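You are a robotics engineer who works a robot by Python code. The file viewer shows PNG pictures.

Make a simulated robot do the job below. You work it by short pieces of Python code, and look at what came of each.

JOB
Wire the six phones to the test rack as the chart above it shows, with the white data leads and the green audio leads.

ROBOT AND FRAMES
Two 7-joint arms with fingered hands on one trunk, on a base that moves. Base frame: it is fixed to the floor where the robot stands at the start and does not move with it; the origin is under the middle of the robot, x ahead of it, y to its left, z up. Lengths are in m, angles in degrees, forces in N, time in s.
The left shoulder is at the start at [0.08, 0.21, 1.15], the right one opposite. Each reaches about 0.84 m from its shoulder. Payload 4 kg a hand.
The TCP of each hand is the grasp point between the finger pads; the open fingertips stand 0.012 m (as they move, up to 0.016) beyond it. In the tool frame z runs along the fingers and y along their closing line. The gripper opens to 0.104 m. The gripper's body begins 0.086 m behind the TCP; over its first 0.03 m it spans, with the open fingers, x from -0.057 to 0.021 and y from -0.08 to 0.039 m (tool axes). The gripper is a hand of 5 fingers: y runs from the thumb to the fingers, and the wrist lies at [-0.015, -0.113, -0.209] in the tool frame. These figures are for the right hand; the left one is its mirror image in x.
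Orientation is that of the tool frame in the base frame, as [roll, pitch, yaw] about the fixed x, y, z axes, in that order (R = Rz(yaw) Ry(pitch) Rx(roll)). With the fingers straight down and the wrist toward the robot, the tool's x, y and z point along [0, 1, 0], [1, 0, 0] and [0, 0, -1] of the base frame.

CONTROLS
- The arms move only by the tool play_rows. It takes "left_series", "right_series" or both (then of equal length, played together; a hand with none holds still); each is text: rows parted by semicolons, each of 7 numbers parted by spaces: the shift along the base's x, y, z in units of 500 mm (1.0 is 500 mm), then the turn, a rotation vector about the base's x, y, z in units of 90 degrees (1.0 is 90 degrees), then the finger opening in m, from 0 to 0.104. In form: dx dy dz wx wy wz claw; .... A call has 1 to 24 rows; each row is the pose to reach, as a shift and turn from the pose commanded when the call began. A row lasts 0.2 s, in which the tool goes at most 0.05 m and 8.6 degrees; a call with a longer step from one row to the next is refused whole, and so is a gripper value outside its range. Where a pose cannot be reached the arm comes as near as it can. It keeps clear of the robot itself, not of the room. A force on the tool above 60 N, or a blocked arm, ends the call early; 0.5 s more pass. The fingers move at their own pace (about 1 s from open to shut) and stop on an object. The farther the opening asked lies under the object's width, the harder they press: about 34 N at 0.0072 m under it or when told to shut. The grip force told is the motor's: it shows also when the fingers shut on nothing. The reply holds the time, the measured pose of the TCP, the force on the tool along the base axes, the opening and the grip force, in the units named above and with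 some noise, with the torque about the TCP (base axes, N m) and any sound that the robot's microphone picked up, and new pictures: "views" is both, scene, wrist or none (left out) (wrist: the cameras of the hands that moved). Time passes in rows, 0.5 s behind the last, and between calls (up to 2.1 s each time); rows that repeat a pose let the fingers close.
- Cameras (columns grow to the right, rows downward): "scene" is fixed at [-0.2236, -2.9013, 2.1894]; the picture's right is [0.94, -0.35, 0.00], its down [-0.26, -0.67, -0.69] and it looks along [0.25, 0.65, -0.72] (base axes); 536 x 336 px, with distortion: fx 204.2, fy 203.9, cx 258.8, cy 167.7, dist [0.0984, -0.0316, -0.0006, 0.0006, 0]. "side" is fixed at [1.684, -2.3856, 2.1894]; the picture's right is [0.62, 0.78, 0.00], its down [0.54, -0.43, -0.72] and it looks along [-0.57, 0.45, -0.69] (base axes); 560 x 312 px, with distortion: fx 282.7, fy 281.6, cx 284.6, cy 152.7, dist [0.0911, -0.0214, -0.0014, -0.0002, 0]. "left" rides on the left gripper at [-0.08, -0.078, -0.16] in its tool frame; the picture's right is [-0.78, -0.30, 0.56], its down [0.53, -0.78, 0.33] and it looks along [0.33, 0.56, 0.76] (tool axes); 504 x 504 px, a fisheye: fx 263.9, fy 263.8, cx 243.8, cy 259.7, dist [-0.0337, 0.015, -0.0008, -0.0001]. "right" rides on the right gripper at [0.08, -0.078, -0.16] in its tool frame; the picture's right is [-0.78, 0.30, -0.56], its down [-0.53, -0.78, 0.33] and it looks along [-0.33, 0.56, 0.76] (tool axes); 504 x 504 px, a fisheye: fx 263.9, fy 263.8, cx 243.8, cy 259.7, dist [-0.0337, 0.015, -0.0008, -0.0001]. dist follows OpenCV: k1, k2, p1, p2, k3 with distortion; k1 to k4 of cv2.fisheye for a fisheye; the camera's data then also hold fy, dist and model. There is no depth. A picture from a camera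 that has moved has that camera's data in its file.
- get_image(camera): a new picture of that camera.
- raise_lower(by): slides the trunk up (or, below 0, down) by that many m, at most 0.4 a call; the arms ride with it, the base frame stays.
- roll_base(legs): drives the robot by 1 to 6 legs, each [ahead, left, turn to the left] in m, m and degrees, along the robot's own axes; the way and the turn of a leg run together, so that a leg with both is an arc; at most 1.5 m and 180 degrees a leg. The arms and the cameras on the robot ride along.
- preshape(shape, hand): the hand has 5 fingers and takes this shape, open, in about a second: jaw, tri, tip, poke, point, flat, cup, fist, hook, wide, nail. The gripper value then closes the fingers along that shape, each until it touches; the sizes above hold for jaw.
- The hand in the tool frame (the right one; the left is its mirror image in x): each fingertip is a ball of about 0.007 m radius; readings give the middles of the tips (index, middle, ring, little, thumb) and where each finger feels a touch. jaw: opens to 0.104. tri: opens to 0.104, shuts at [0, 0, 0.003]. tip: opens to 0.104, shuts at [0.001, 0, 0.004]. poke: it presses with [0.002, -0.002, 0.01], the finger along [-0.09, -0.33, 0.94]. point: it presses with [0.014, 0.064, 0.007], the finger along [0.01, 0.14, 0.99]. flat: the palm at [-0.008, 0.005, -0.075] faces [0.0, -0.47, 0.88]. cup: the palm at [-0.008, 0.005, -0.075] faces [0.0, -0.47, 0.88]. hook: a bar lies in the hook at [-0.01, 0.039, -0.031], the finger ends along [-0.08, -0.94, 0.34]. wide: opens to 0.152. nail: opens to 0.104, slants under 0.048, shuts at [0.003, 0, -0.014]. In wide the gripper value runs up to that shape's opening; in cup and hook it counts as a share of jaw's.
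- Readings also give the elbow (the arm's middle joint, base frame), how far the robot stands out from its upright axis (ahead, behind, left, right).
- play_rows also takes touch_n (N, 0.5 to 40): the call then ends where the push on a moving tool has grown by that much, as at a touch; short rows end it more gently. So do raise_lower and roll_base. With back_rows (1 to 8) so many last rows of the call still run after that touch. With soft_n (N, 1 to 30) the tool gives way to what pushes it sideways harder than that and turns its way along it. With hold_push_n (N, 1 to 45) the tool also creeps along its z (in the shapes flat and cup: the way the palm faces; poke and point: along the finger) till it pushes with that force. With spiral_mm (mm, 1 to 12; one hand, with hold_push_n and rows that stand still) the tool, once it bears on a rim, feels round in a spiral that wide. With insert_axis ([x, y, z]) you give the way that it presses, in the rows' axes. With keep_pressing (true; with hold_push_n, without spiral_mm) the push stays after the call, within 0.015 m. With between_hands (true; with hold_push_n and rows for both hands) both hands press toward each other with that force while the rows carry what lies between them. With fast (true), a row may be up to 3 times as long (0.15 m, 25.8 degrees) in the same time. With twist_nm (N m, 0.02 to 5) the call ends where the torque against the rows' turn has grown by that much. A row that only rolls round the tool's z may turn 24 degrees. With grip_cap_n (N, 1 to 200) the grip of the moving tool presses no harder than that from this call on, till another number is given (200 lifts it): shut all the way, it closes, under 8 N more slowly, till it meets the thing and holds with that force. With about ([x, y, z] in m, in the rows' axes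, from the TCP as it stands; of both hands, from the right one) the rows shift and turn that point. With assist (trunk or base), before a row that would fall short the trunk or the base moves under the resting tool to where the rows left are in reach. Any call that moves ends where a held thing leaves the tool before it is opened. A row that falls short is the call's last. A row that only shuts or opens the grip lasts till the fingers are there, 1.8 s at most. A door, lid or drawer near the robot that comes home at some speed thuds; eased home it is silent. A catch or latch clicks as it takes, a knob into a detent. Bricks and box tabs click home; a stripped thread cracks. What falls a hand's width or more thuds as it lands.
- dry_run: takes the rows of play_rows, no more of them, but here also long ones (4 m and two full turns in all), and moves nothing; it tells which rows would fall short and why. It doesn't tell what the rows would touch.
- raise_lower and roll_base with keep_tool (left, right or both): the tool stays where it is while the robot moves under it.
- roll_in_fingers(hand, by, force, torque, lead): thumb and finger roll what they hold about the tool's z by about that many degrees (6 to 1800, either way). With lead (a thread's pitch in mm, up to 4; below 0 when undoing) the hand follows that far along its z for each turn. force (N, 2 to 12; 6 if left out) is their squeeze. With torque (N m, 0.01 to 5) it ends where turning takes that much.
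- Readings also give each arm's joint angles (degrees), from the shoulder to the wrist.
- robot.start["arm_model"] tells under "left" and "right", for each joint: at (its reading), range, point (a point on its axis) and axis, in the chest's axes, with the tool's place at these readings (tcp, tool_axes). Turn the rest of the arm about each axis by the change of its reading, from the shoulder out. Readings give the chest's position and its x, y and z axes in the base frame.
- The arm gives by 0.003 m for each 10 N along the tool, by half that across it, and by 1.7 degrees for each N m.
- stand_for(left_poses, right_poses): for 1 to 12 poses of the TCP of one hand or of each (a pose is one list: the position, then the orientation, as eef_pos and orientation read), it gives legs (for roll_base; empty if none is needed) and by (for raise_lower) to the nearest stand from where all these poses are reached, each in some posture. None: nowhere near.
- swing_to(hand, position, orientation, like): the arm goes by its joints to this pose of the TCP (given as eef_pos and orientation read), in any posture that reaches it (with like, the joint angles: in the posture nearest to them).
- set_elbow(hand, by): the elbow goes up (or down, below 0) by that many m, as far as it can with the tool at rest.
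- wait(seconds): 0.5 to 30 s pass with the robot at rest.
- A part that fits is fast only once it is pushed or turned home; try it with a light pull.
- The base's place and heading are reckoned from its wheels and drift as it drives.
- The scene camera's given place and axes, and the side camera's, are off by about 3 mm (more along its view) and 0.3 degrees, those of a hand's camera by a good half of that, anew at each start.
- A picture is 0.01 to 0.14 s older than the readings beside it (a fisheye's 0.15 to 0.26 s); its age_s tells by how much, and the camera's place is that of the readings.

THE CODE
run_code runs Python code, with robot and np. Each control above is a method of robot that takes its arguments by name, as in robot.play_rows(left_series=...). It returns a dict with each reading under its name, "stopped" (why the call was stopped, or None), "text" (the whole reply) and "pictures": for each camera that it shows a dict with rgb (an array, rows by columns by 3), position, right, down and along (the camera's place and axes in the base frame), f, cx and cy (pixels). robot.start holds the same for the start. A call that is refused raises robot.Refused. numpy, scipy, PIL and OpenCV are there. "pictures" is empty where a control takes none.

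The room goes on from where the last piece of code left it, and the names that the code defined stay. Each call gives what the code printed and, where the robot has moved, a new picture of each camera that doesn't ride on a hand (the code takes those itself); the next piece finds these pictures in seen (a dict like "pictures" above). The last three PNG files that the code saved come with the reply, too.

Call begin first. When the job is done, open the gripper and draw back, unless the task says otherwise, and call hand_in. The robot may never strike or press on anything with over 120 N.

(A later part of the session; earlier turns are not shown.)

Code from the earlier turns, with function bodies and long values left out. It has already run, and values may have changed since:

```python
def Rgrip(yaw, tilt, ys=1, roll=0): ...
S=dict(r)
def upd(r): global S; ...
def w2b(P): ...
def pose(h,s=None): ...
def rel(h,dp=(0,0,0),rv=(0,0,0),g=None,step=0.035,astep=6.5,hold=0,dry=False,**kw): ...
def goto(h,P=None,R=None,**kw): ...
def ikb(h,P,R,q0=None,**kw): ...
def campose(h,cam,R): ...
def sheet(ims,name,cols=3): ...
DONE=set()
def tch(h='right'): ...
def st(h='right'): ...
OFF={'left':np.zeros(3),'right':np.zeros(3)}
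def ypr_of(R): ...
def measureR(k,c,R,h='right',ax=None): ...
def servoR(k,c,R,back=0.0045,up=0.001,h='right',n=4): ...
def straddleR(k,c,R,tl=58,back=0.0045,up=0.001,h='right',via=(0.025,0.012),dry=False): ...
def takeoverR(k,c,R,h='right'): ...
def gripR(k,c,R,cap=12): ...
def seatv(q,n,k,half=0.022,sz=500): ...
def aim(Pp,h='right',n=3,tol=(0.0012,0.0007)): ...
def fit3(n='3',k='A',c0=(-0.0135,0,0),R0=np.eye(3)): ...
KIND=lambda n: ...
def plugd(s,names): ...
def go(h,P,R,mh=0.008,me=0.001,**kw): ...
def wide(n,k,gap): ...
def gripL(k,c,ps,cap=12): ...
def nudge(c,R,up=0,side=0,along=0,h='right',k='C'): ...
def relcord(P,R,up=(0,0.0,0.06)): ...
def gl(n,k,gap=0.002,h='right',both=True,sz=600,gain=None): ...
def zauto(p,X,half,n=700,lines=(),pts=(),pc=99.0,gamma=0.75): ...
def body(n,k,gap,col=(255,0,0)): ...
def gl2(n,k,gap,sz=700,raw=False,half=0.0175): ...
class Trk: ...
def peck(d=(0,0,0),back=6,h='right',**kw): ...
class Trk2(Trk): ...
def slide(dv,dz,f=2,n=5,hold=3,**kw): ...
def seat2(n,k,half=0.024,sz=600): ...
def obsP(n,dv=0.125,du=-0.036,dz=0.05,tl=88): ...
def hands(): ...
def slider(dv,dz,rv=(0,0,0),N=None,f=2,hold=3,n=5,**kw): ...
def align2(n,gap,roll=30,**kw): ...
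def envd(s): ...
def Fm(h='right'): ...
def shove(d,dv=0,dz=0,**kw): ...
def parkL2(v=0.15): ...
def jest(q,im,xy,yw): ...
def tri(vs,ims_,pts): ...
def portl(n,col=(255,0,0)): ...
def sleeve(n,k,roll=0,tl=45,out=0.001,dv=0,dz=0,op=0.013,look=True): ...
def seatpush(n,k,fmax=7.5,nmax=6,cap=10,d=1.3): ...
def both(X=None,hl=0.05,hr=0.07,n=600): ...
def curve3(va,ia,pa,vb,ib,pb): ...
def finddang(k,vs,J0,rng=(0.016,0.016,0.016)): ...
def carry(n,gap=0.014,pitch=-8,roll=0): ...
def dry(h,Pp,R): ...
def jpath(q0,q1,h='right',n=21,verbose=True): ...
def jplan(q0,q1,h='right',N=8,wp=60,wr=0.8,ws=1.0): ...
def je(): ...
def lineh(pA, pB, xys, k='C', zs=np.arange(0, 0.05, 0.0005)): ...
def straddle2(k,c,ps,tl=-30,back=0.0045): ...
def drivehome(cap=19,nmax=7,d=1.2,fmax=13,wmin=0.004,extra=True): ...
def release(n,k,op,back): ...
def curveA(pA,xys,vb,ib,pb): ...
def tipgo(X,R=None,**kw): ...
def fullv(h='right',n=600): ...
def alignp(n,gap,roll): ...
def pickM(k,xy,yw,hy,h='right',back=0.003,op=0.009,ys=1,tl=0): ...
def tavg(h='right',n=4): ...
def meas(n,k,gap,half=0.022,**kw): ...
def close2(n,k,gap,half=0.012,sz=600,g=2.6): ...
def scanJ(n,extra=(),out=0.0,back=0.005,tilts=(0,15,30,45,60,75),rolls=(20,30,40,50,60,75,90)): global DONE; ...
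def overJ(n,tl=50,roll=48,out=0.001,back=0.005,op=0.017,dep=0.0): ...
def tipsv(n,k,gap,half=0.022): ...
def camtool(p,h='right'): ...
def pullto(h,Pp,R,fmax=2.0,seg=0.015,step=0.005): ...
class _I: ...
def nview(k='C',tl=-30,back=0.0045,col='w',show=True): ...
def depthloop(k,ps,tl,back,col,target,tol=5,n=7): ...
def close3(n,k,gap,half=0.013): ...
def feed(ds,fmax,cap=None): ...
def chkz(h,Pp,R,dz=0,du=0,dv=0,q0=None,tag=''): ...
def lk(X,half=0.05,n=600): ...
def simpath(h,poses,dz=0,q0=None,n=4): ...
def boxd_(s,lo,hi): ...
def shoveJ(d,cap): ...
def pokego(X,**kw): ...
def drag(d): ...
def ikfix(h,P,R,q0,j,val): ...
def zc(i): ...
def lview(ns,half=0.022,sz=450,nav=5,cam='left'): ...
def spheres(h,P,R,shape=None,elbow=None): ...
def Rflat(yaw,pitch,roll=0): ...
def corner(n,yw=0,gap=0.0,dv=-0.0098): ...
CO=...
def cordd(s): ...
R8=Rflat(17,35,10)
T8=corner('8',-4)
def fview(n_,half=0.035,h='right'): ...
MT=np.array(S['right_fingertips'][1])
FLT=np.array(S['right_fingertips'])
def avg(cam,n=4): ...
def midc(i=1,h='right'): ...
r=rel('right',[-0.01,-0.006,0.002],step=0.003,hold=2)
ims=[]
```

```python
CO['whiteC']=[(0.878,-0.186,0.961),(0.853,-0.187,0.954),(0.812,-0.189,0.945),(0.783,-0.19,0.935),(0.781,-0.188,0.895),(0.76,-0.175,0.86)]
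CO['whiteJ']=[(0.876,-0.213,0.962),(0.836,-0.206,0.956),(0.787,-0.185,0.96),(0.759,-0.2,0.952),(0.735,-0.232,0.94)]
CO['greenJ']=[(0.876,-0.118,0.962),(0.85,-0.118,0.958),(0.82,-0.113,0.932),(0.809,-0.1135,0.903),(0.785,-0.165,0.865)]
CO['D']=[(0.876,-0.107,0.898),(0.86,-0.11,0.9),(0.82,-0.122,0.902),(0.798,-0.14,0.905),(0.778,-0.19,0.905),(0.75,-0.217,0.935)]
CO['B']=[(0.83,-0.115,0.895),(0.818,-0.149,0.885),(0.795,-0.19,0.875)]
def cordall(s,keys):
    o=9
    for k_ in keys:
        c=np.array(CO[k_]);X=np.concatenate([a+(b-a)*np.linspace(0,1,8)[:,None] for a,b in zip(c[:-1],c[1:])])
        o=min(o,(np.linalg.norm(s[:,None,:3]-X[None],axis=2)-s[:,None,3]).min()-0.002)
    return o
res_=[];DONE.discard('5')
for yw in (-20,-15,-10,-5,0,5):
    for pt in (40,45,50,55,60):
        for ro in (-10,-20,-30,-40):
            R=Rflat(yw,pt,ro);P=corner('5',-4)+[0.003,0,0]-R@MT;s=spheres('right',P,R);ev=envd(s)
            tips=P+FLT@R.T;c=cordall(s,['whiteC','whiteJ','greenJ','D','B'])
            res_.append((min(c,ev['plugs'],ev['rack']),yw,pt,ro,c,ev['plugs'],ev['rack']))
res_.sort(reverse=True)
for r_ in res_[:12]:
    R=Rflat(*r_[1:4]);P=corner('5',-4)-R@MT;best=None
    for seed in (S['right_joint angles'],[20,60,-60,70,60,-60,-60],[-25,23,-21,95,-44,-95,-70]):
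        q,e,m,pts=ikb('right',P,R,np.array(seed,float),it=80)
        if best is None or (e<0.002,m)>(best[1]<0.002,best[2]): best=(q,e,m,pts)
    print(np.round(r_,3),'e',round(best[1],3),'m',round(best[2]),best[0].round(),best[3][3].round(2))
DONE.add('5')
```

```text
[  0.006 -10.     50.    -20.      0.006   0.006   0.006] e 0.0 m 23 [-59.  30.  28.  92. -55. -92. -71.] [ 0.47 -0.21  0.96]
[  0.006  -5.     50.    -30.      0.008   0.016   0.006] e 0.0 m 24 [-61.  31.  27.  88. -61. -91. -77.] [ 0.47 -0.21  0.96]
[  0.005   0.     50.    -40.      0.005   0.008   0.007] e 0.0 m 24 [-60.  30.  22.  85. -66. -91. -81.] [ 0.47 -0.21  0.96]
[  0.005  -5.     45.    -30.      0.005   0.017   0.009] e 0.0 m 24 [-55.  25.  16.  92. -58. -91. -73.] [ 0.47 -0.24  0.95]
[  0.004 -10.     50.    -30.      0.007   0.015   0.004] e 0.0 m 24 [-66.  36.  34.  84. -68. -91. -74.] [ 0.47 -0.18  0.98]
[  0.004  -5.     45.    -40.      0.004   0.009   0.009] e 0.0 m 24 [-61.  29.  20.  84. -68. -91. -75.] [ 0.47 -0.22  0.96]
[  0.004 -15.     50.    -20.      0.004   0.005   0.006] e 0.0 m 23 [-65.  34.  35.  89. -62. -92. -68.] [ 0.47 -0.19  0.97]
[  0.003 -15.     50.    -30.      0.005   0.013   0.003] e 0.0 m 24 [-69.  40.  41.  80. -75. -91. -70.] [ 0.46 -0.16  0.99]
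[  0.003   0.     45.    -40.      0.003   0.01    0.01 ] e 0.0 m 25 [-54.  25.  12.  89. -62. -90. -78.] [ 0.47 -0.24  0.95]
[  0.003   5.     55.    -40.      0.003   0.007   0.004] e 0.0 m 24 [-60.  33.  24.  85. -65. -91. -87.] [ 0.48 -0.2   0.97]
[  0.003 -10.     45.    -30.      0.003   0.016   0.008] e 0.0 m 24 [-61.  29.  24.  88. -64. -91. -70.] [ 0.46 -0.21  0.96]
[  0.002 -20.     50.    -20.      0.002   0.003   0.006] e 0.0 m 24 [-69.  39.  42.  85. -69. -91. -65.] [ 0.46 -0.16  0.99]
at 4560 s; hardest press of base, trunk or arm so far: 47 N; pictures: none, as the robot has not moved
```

```python
go('right',T8+[-0.07,-0.06,0.10]-R8@MT,R8,step=0.015,hold=1);st();print(hands())
Rl3=Rgrip(-24,68,-1,16);PL5=campose('left',[0.884,0.025,1.033],Rl3)
simpath('left',[(PL5,Rl3)])
go('left',PL5,Rl3,step=0.025,hold=1);print(hands(),w2b(S['left_elbow']))
R5=Rflat(-5,48,-29);T5=corner('5',-4)
Rm=Rflat(5,42,-10)
pp=[(np.array([0.82,-0.30,1.04])-Rm@MT,Rm),(T5+[-0.045,0.02,0.13]-R5@MT,R5),(T5+[-0.02,0.012,0.045]-R5@MT,R5),(T5+[-0.008,0,0]-R5@MT,R5)]
simpath('right',pp)
for (Pa,Ra),(Pb,Rb) in zip(pp[:-1],pp[1:]):
    print([cordd(spheres('right',Pa+(Pb-Pa)*t,Rb)) for t in (0.3,0.6,1)])
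```

```text
p [ 0.7841 -0.4708  1.0032] F [0.4 0.4 0.2] w 0.0962 gf 0.1 tips [0.0106, 0.0956, -0.0242] [0.04, 0.0558, -0.047] touch None
0.083
[ 1.015 -0.12   1.025] e 0.0 m 47 [  24.   58.  -59.   69.   80.  -47. -125.] elb [0.64 0.2  1.06] {}
0.245 [0.6278 0.1473 1.0191]
[ 0.781 -0.391  1.084] e 0.0 m 15 [ 63.  85. -84. 132.  42. -84. -31.] elb [ 0.52 -0.61  1.2 ] {}
[ 0.78  -0.211  1.102] e 0.0 m 8 [  -2.  111. -106.   99.   70. -107.   -1.] elb [ 0.69 -0.35  1.34] {}
[ 0.805 -0.219  1.017] e 0.0 m 10 [  -2.   98. -114.   95.   58. -102.    2.] elb [ 0.7  -0.35  1.28] {'plugs': 0.022}
[ 0.817 -0.231  0.972] e 0.0 m 14 [   1.   89. -115.   92.   49. -100.    1.] elb [ 0.71 -0.36  1.23] {'rack': 0.018, 'plugs': 0.007}
[{}, {}, {}]
[{}, {}, {'whiteC': 0.016, 'whiteJ': 0.008}]
[{'whiteC': 0.01, 'whiteJ': 0.01}, {'whiteC': 0.005, 'whiteJ': 0.013, 'D': 0.014}, {'whiteC': 0.002, 'whiteJ': 0.012, 'greenJ': 0.019, 'D': -0.0}]
at 4566 s; hardest press of base, trunk or arm so far: 47 N; pictures: scene, side
```

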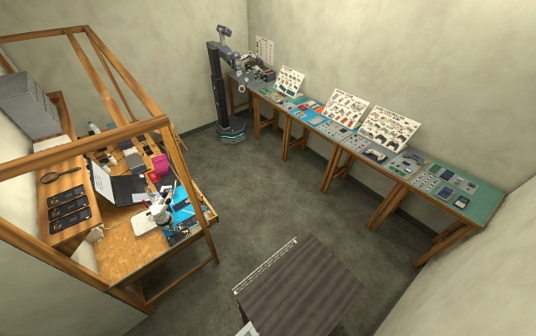

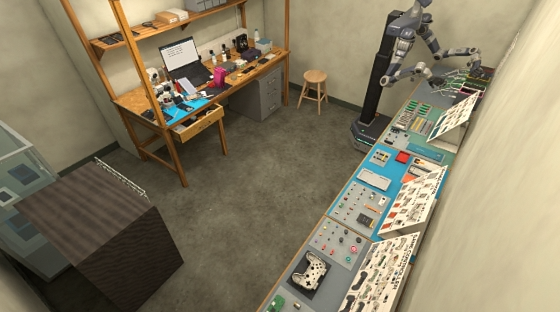

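```python
go('right',*pp[0],step=0.03,hold=1);print(S['right_joint angles'],w2b(S['right_elbow']),hands())
print(goto('right',*pp[1],dry=True)['text'][:400])
go('right',*pp[1],step=0.025,hold=2);st();print(S['right_joint angles'],w2b(S['right_elbow']),hands())
for Pq in (T5+[-0.014,0.012,0.045],T5+[-0.004,0,0],T5+[0.008,-0.004,0]): print(goto('right',Pq-R5@MT,R5,dry=True)['text'][:200])
ims=[];T=fview('5',0.09);sheet(ims,'a.png',2)
```

```text
[52.0, 49.2, -61.6, 133.1, 23.3, -105.3, -62.9] [ 0.5231 -0.5196  1.0257] 0.169
every row is in reach
right fingertips at the last pose, as now bent (base frame): [[0.822, 0.069, 1.022], [0.844, 0.081, 1.026], [0.852, 0.091, 1.046], [0.851, 0.098, 1.079], [0.774, 0.051, 1.041]]
  p [ 0.7809 -0.2122  1.1004] F [0.1 0.4 0. ] w 0.0962 gf 0.1 tips [0.0106, 0.0956, -0.0242] [0.04, 0.0558, -0.047] touch None
[0.5, 101.3, -97.7, 100.5, 60.6, -115.8, -4.3] [ 0.7015 -0.3587  1.2899] 0.058
every row is in reach
right fingertips at the last pose, as now bent (base frame): [[0.853, 0.071, 0.938], [0.875, 0.083, 0.943], [0.883, 0.092, 0.963], [0.882, 0.1, 0.996], [0.805, 0.054, 0.957]]
every row is in reach
right fingertips at the last pose, as now bent (base frame): [[0.866, 0.062, 0.893], [0.888, 0.074, 0.898], [0.896, 0.084, 0.918], [0.895, 0.091, 0.951], [0.818, 0.045, 0.912]]
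every row is in reach
right fingertips at the last pose, as now bent (base frame): [[0.879, 0.062, 0.893], [0.9, 0.074, 0.898], [0.909, 0.083, 0.918], [0.908, 0.091, 0.951], [0.831, 0.045, 0.912]]
  reg True True mid tip - socket [-76.8  11.9 128. ] OFF [ 0.0011  0.0013 -0.0005]
at 4571 s; hardest press of base, trunk or arm so far: 47 N; pictures: scene, side, a.png
```

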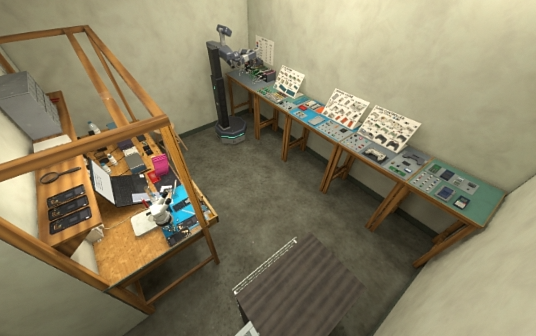

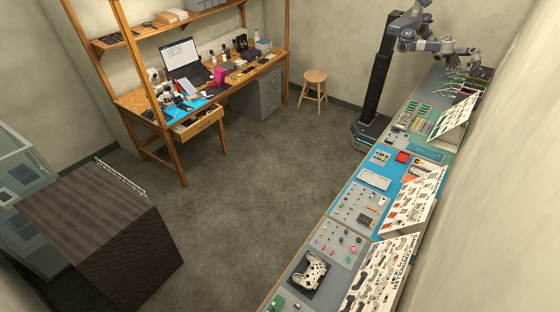

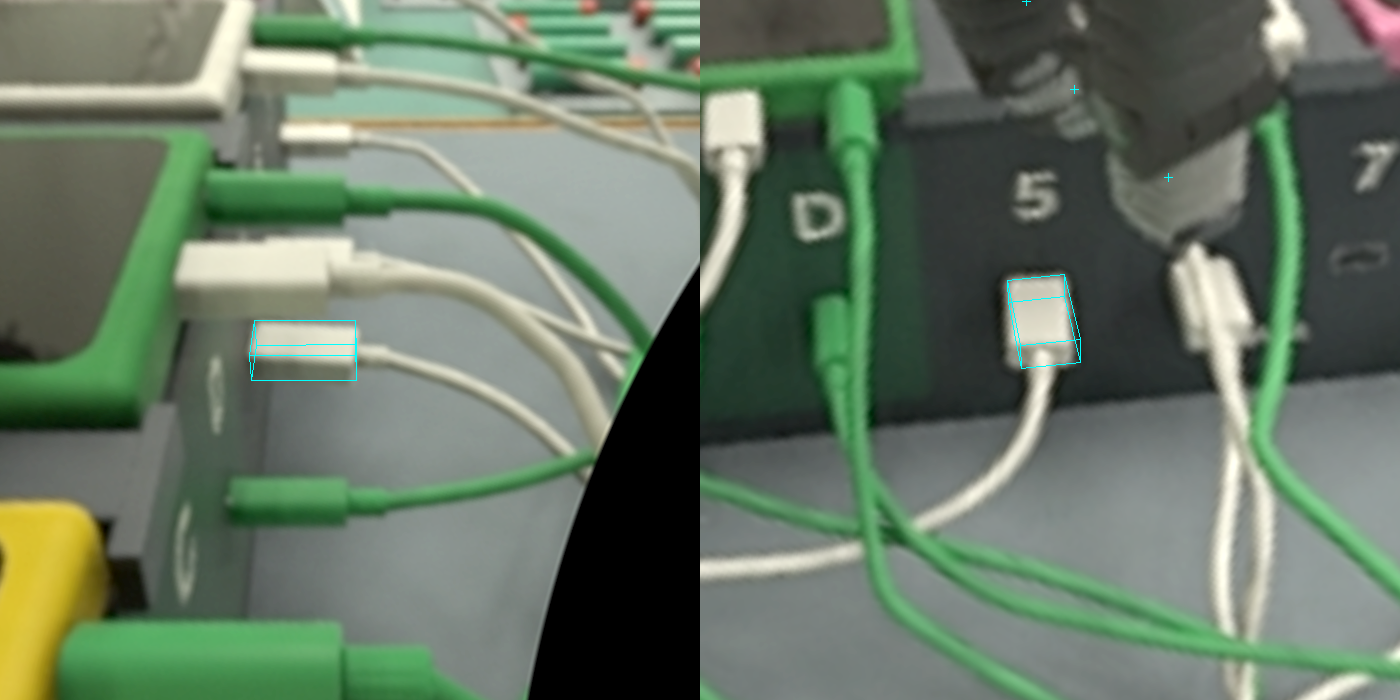

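```python
def tipto(X,R,h='right',**kw): return go(h,np.array(X)-R@MT-OFF[h],R,**kw)
tipto(T5+[-0.014,0.012,0.045],R5,step=0.01,hold=2);st();print(S['right_joint angles'],hands())
ims=[];T=fview('5',0.06)
DONE.discard('5');tipto(T5+[-0.008,0.004,0.017],R5,step=0.004,hold=2);st();print(S['right_joint angles'],hands());DONE.add('5')
T=fview('5',0.06);sheet(ims,'a.png',2)
```

```text
p [ 0.8084 -0.2196  1.0182] F [ 0.4  0.3 -0.9] w 0.0962 gf 0.1 tips [0.0106, 0.0956, -0.0242] [0.04, 0.0558, -0.047] touch None
[-2.7, 100.1, -115.9, 94.9, 60.4, -99.9, 2.9] 0.053
  reg True True mid tip - socket [-47.2   3.   45.8] OFF [ 0.0016  0.0011 -0.0007]
  clear right {'plugs': 0.017}
  p [ 0.816  -0.228   0.9881] F [-0.1 -0.   0.2] w 0.0962 gf 0.1 tips [0.0106, 0.0956, -0.0242] [0.04, 0.0558, -0.047] touch None
[-1.8, 97.2, -119.2, 93.8, 57.5, -96.4, 4.5] 0.069
  reg True True mid tip - socket [-41.4  -4.7  16.2] OFF [ 0.0011  0.0011 -0.0007]
at 4578 s; hardest press of base, trunk or arm so far: 47 N; pictures: scene, side, a.png
```

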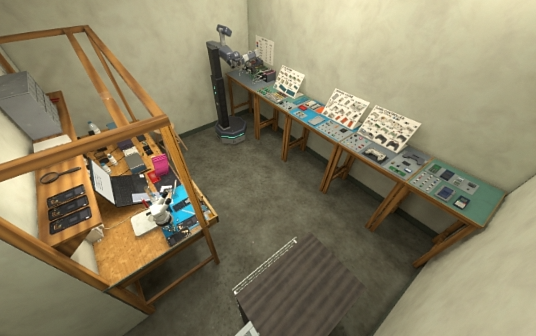

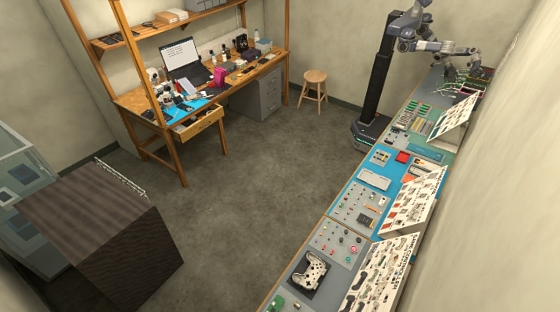

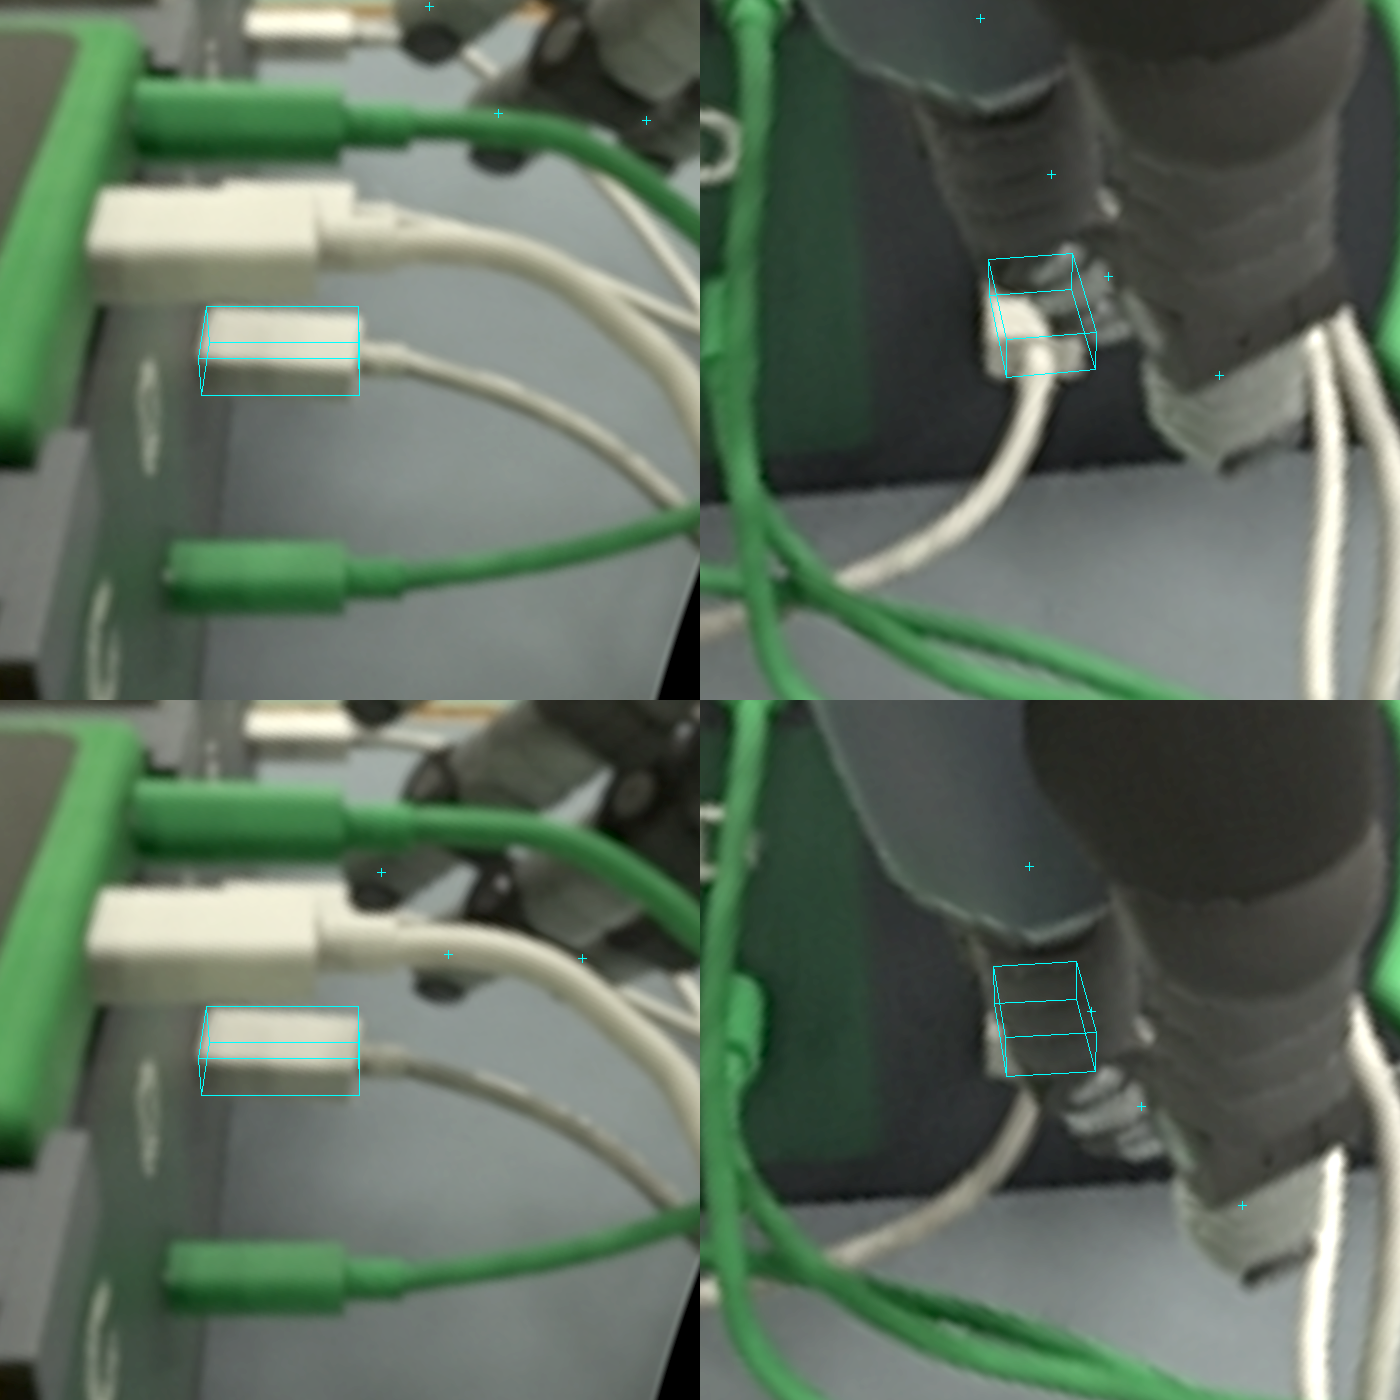

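```python
d=T5+[-0.003,0.0005,0]-T;print(d)
rel('right',d*[0.6,1,0.6],step=0.002,hold=1);st()
rel('right',d*[0.4,0,0.4],step=0.002,hold=2);st()
ims=[];T=fview('5',0.035)
e=T5+[0,0.0005,0]-T;print((e*1e3).round(1))
rel('right',[0,e[1]*0.8,e[2]*0.8],step=0.001,hold=1)
for i in range(8):
    r=shove(1.2);print('     ',midc(),S['right_fingertips'][1])
    if Fm()[0]<-1.8 or np.abs(Fm()[1:]).max()>1.5 or r['stopped']: break
T=fview('5',0.035);sheet(ims,'a.png',2)
```

```text
[ 0.0045 -0.0022 -0.0162]
  p [ 0.8174 -0.2318  0.9785] F [ 0.1 -0.4 -0.2] w 0.0962 gf 0.0 tips [0.0106, 0.0956, -0.0242] [0.04, 0.0558, -0.047] touch None
  p [ 0.8193 -0.2322  0.9723] F [-0.1 -0.7  0.2] w 0.0962 gf 0.0 tips [0.0106, 0.0956, -0.0242] [0.04, 0.0558, -0.047] touch None
  reg True True mid tip - socket [-38.   -9.   -0.4] OFF [ 0.0009  0.0008 -0.001 ]
[4.1 2.1 0.4]
  shove 1.2 F [ 0.3  0.2 -0.1] w 0.0962 gf 0.1  []
      None [-0.0106, 0.1056, -0.0186]
  shove 1.2 F [-0.3 -0.3 -0. ] w 0.0962 gf 0.0  []
      None [-0.0098, 0.1061, -0.0194]
  shove 1.2 F [-0.9 -0.3  0.3] w 0.0962 gf 0.1  []
      None [-0.011, 0.1062, -0.0193]
  shove 1.2 F [-1.7 -0.2  0.6] w 0.0962 gf 0.0  [[-0.0141, 0.1148, -0.0177]]
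      [ 8.3  2.3 -5.6] [-0.0104, 0.1056, -0.0203]
  shove 1.2 F [-3.  -0.5  0.2] w 0.0962 gf 0.1  [[-0.0141, 0.1138, -0.0194]]
      [ 6.9  4.6 -3.9] [-0.0098, 0.1057, -0.0191]
  reg True True mid tip - socket [-34.3  -5.8  -1.7] OFF [ 0.0009  0.0012 -0.001 ]
at 4589 s; hardest press of base, trunk or arm so far: 47 N; pictures: scene, side, a.png
```

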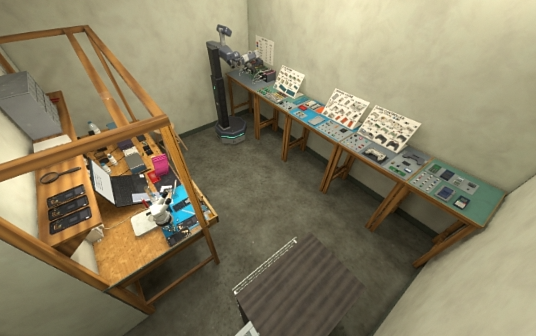

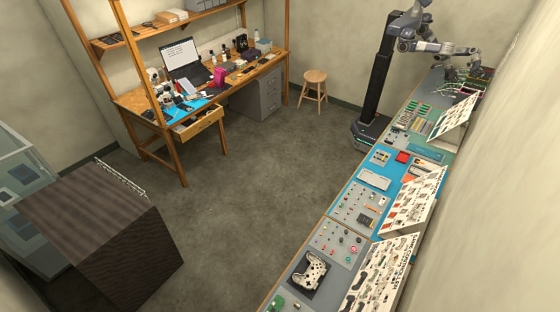

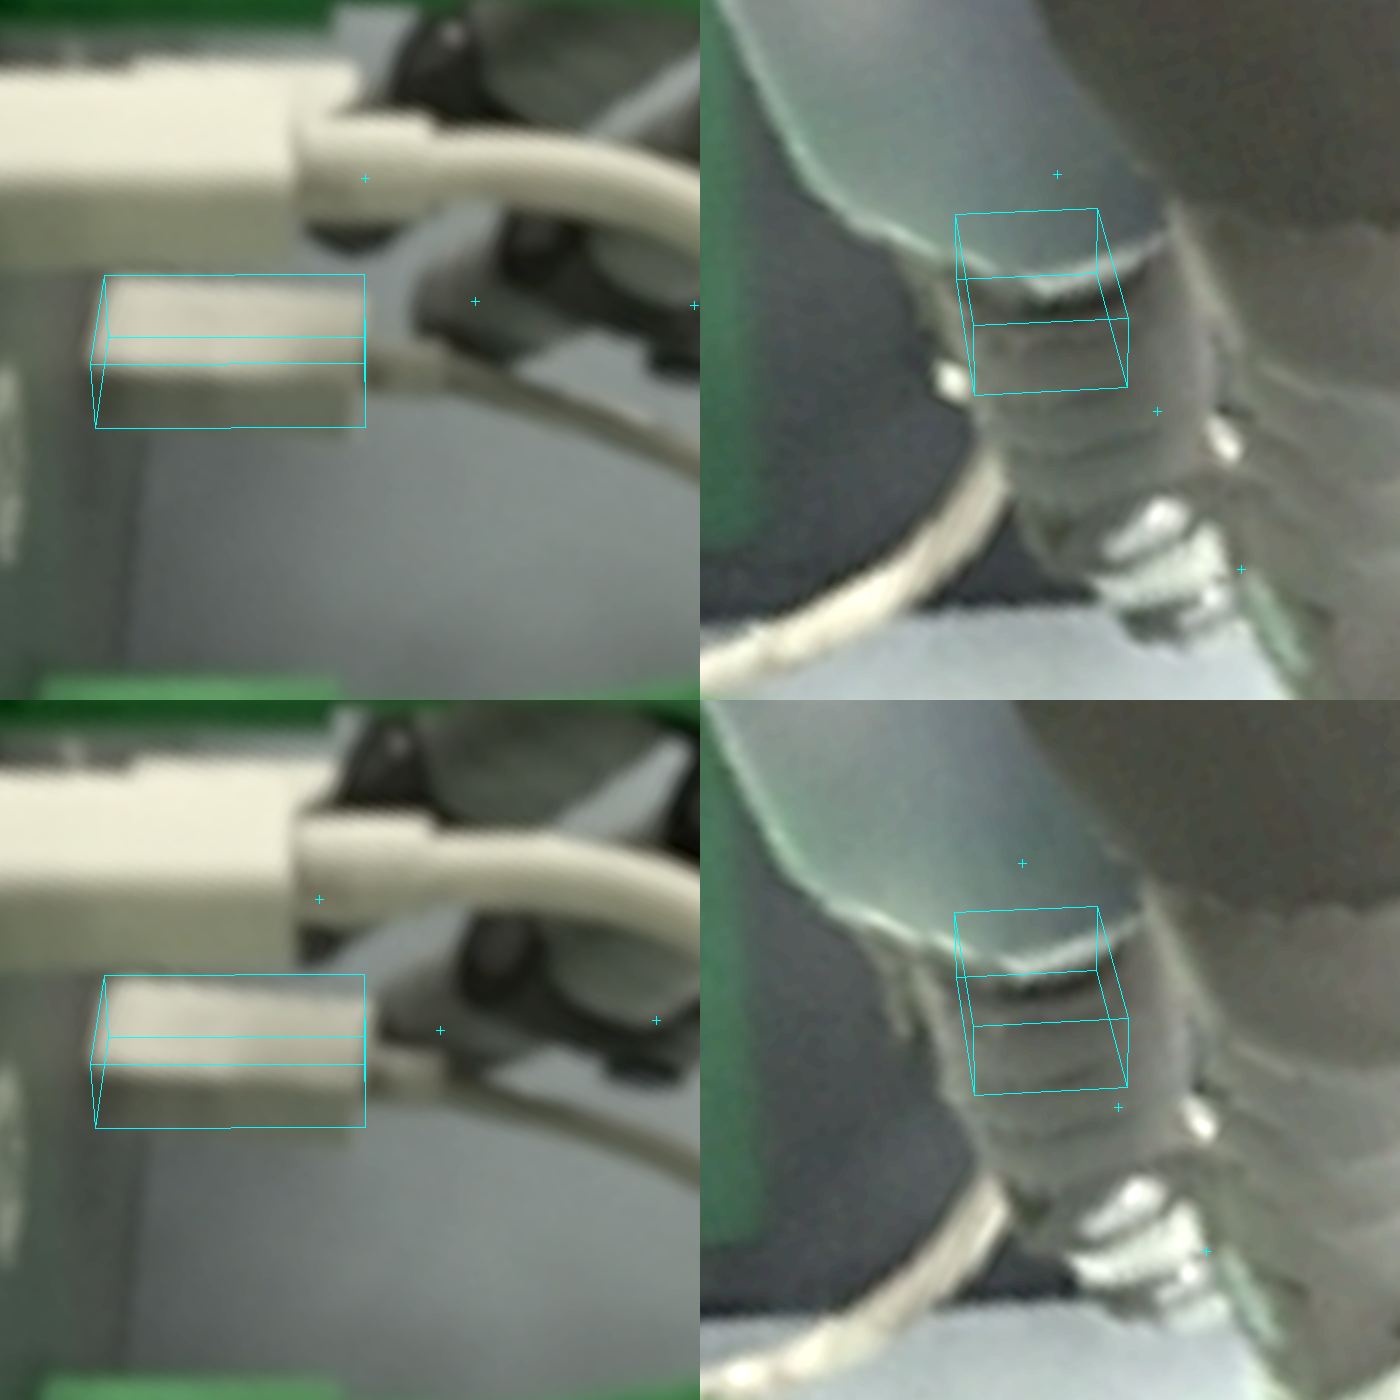

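```python
ims=[]
for i in range(5):
    F=Fm()
    r=shove(0.8 if F[0]>-6 else 0,-0.8,float(np.clip(F[2]*0.25,-0.4,0.4))+0.15);print('     ',midc(),S['right_fingertips'][1],pose('right')[0].round(4))
    if Fm()[0]<-8.5 or np.abs(Fm()[1:]).max()>3 or r['stopped'] or midc() is None: break
    if i==2: fview('5',0.03)
T=fview('5',0.03);sheet(ims[::2],'a.png',2)
```

```text
shove 0.8 F [-4.6 -0.6 -0.1] w 0.0962 gf 0.0  [[-0.0154, 0.1135, -0.0192]]
      [ 6.9  3.3 -4. ] [-0.0115, 0.1059, -0.0201] [ 0.8253 -0.2327  0.9732]
  shove 0.8 F [-4.2 -0.  -0.5] w 0.0962 gf 0.1  [[-0.0149, 0.1129, -0.0179]]
      [ 6.2  4.8 -4.3] [-0.0113, 0.1048, -0.0172] [ 0.8256 -0.2326  0.9736]
  shove 0.8 F [-5.3 -0.  -0.1] w 0.0962 gf 0.0  [[-0.0143, 0.1141, -0.0183]]
      [ 7.1  4.5 -3.5] [-0.0096, 0.1063, -0.0182] [ 0.8258 -0.231   0.9721]
  reg True True mid tip - socket [-33.9  -9.7  -1.3] OFF [ 0.0006  0.0008 -0.0008]
  shove 0.8 F [-6.6 -1.8  0.7] w 0.0962 gf 0.0  [[-0.014, 0.1134, -0.0177]]
      [ 6.9  3.4 -3.3] [-0.0097, 0.1063, -0.0184] [ 0.8271 -0.234   0.9717]
  shove 0 F [-5.6 -1.2  0.2] w 0.0962 gf 0.1  [[-0.0152, 0.1155, -0.0198]]
      [ 6.9  4.  -4.5] [-0.0113, 0.1072, -0.0202] [ 0.8263 -0.2336  0.9716]
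  reg True True mid tip - socket [-32.7  -9.   -0.1] OFF [ 0.0002  0.0012 -0.0008]
at 4598 s; hardest press of base, trunk or arm so far: 47 N; pictures: scene, side, a.png
```

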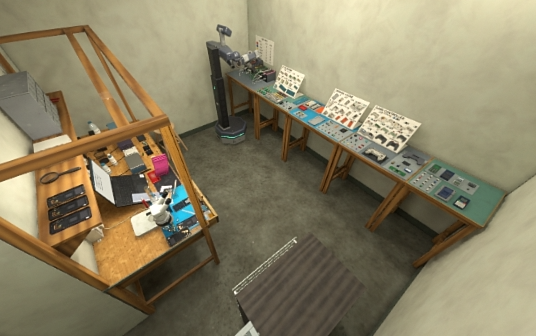

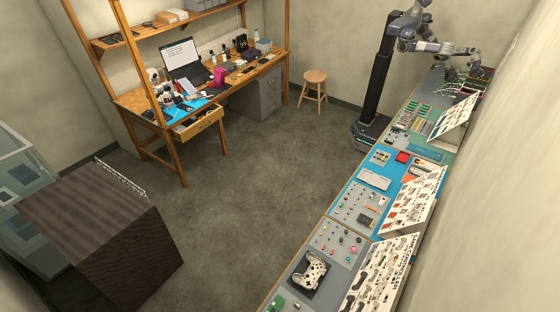

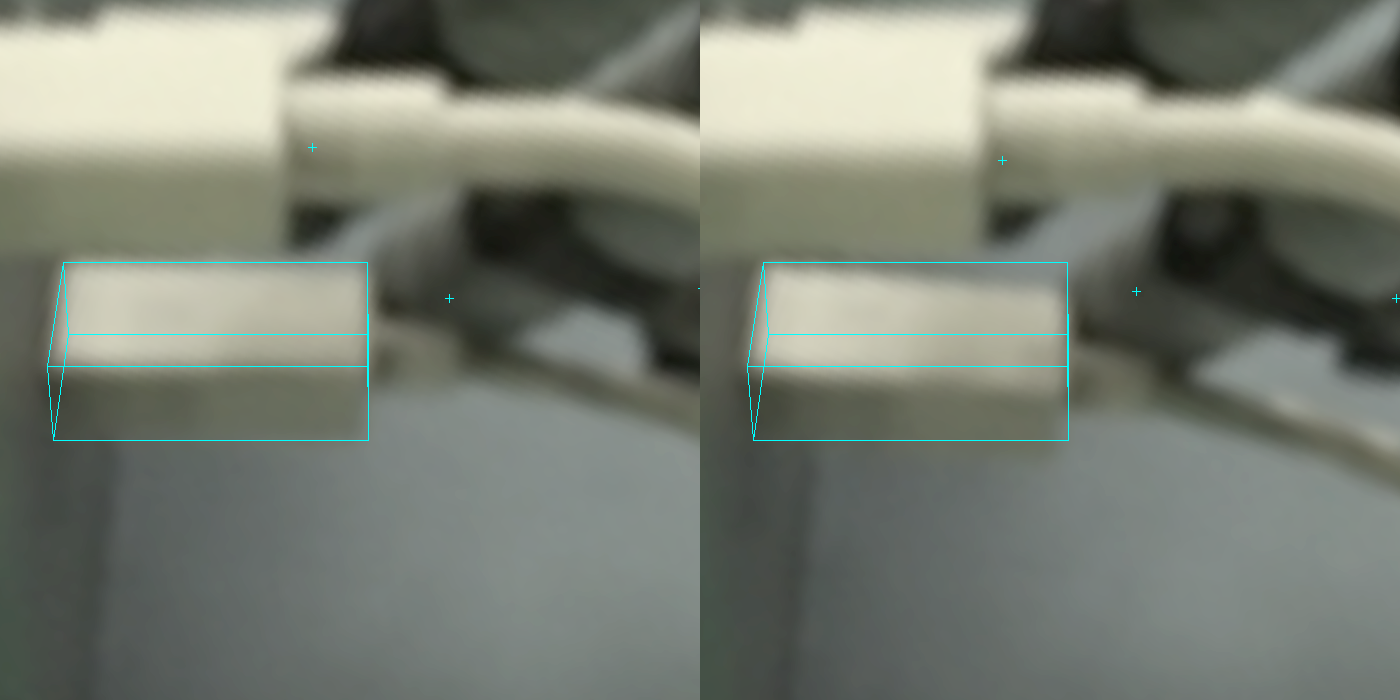

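```python
ims=[]
for i in range(2):
    r=shove(0,-0.6,0.8);print('     ',midc(),S['right_fingertips'][1],pose('right')[0].round(4))
    fview('5',0.03)
    if midc() is None: break
sheet(ims[::2],'a.png',2)
```

```text
shove 0 F [-6.  -1.4  0.3] w 0.0962 gf 0.1  [[-0.0144, 0.1143, -0.0214]]
      [ 5.4  2.3 -3.7] [-0.0117, 0.108, -0.0225] [ 0.8279 -0.2349  0.9733]
  reg True True mid tip - socket [-34.2  -7.1   0.8] OFF [-0.0003  0.0011 -0.001 ]
  shove 0 F [-5.7 -1.  -0.1] w 0.0962 gf 0.1  [[-0.0148, 0.1146, -0.0207]]
      [ 6.1  4.6 -3.8] [-0.011, 0.107, -0.0201] [ 0.8275 -0.2354  0.9741]
  reg True True mid tip - socket [-33.4  -6.1   1. ] OFF [-0.0002  0.0014 -0.0013]
at 4603 s; hardest press of base, trunk or arm so far: 47 N; pictures: scene, side, a.png
```

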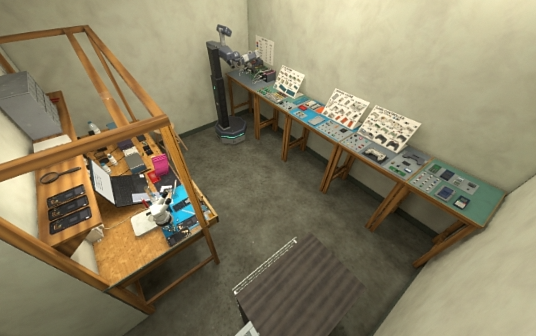

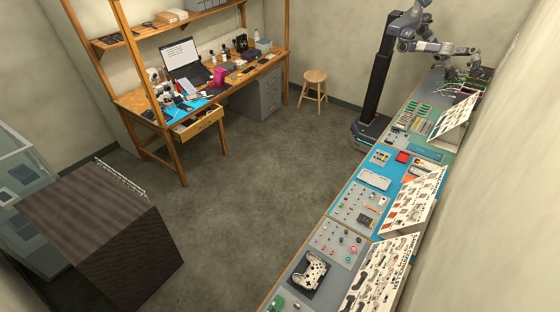

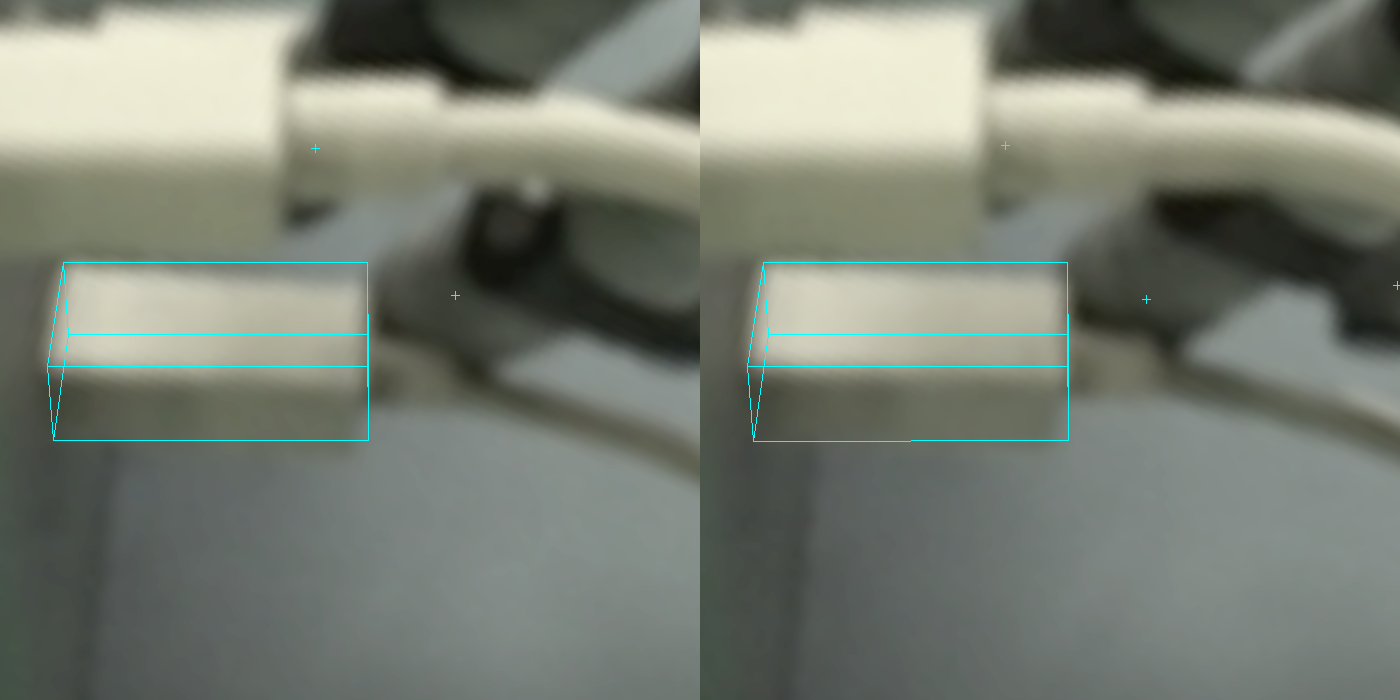

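```python
ims=[]
for i in range(2):
    r=shove(-0.3,-1.0,0.3);print('     ',midc(),S['right_fingertips'][1],pose('right')[0].round(4))
    fview('5',0.03)
    if midc() is None: break
sheet(ims[::2],'a.png',2)
```

```text
shove -0.3 F [-5.   1.2 -0.6] w 0.0962 gf 0.0  [[-0.0155, 0.1148, -0.0175]]
      [ 8.4  3.5 -4.8] [-0.0108, 0.1058, -0.0191] [ 0.8266 -0.2352  0.9755]
  reg True True mid tip - socket [-33.8  -9.    2.4] OFF [-0.      0.0015 -0.0016]
  shove -0.3 F [-4.8  0.5  0.2] w 0.0962 gf 0.1  [[-0.0152, 0.1141, -0.0192]]
      [ 7.5  3.8 -4.4] [-0.0109, 0.1057, -0.0201] [ 0.8266 -0.2359  0.9752]
  reg True True mid tip - socket [-33.6  -9.9   1.9] OFF [ 0.0001  0.0014 -0.0017]
at 4607 s; hardest press of base, trunk or arm so far: 47 N; pictures: scene, side, a.png
```

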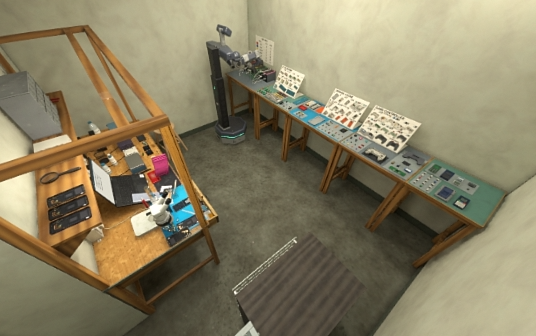

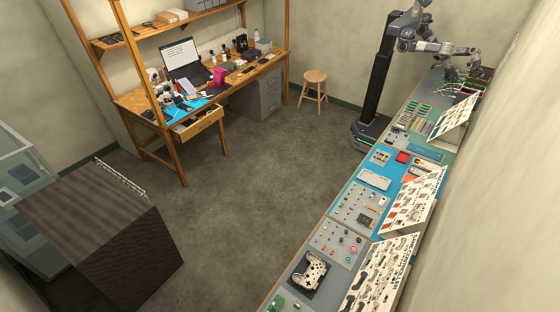

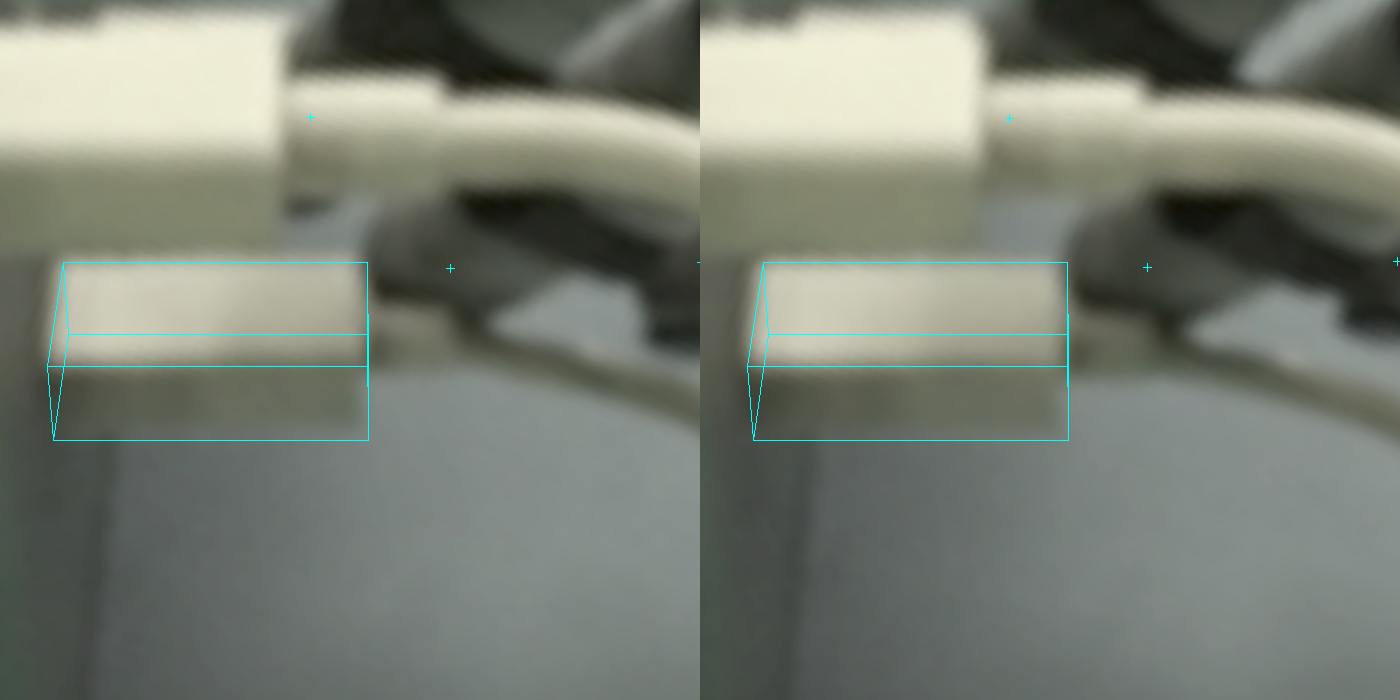

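```python
r=rel('right',[-0.006,0.0005,0],step=0.001,hold=2);st();print(r['stopped'])
r=rel('right',[-0.003,0.002,0.008],step=0.002,hold=1);st();print(r['stopped'])
DONE.discard('5');tipto(T5+[-0.008,0.005,0.02],R5,step=0.004,hold=1);st();DONE.add('5')
tipto(T5+[-0.014,0.013,0.045],R5,step=0.006,hold=1);st()
tipto(T5+[-0.04,0.02,0.11],R5,step=0.012,hold=1);st();print(S['right_joint angles'],hands())
ims=[];x=lview(['5','C','D','greenC','greenJ','whiteC']);x=lview(['5','6','D'],cam='right');sheet(ims,'a.png',3)
```

```text
p [ 0.8235 -0.2376  0.9751] F [ 0.2 -0.4  0.1] w 0.0962 gf 0.0 tips [0.0106, 0.0956, -0.0242] [0.04, 0.0558, -0.047] touch None
None
  p [ 0.8204 -0.234   0.9831] F [0.1 0.3 0.7] w 0.0962 gf 0.1 tips [0.0106, 0.0956, -0.0242] [0.04, 0.0558, -0.047] touch None
None
  clear right {'rack': 0.016, 'plugs': 0.013}
  p [ 0.8157 -0.2269  0.9941] F [-0.3 -0.2  0.2] w 0.0962 gf 0.0 tips [0.0106, 0.0956, -0.0242] [0.04, 0.0558, -0.047] touch None
  clear right {'plugs': 0.017}
  p [ 0.8106 -0.2205  1.019 ] F [ 0.4 -0.7  0.7] w 0.0962 gf 0.1 tips [0.0106, 0.0956, -0.0242] [0.04, 0.0558, -0.047] touch None
  p [ 0.7841 -0.2132  1.0827] F [-0.8  0.4 -0.2] w 0.0962 gf 0.2 tips [0.0106, 0.0956, -0.0242] [0.04, 0.0558, -0.047] touch None
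[-2.0, 107.6, -108.1, 100.0, 67.1, -106.4, 1.1] 0.053
  reg True cam [0.883 0.025 1.032]
  reg True cam [ 0.617 -0.121  1.125]
at 4616 s; hardest press of base, trunk or arm so far: 47 N; pictures: scene, side, a.png
```

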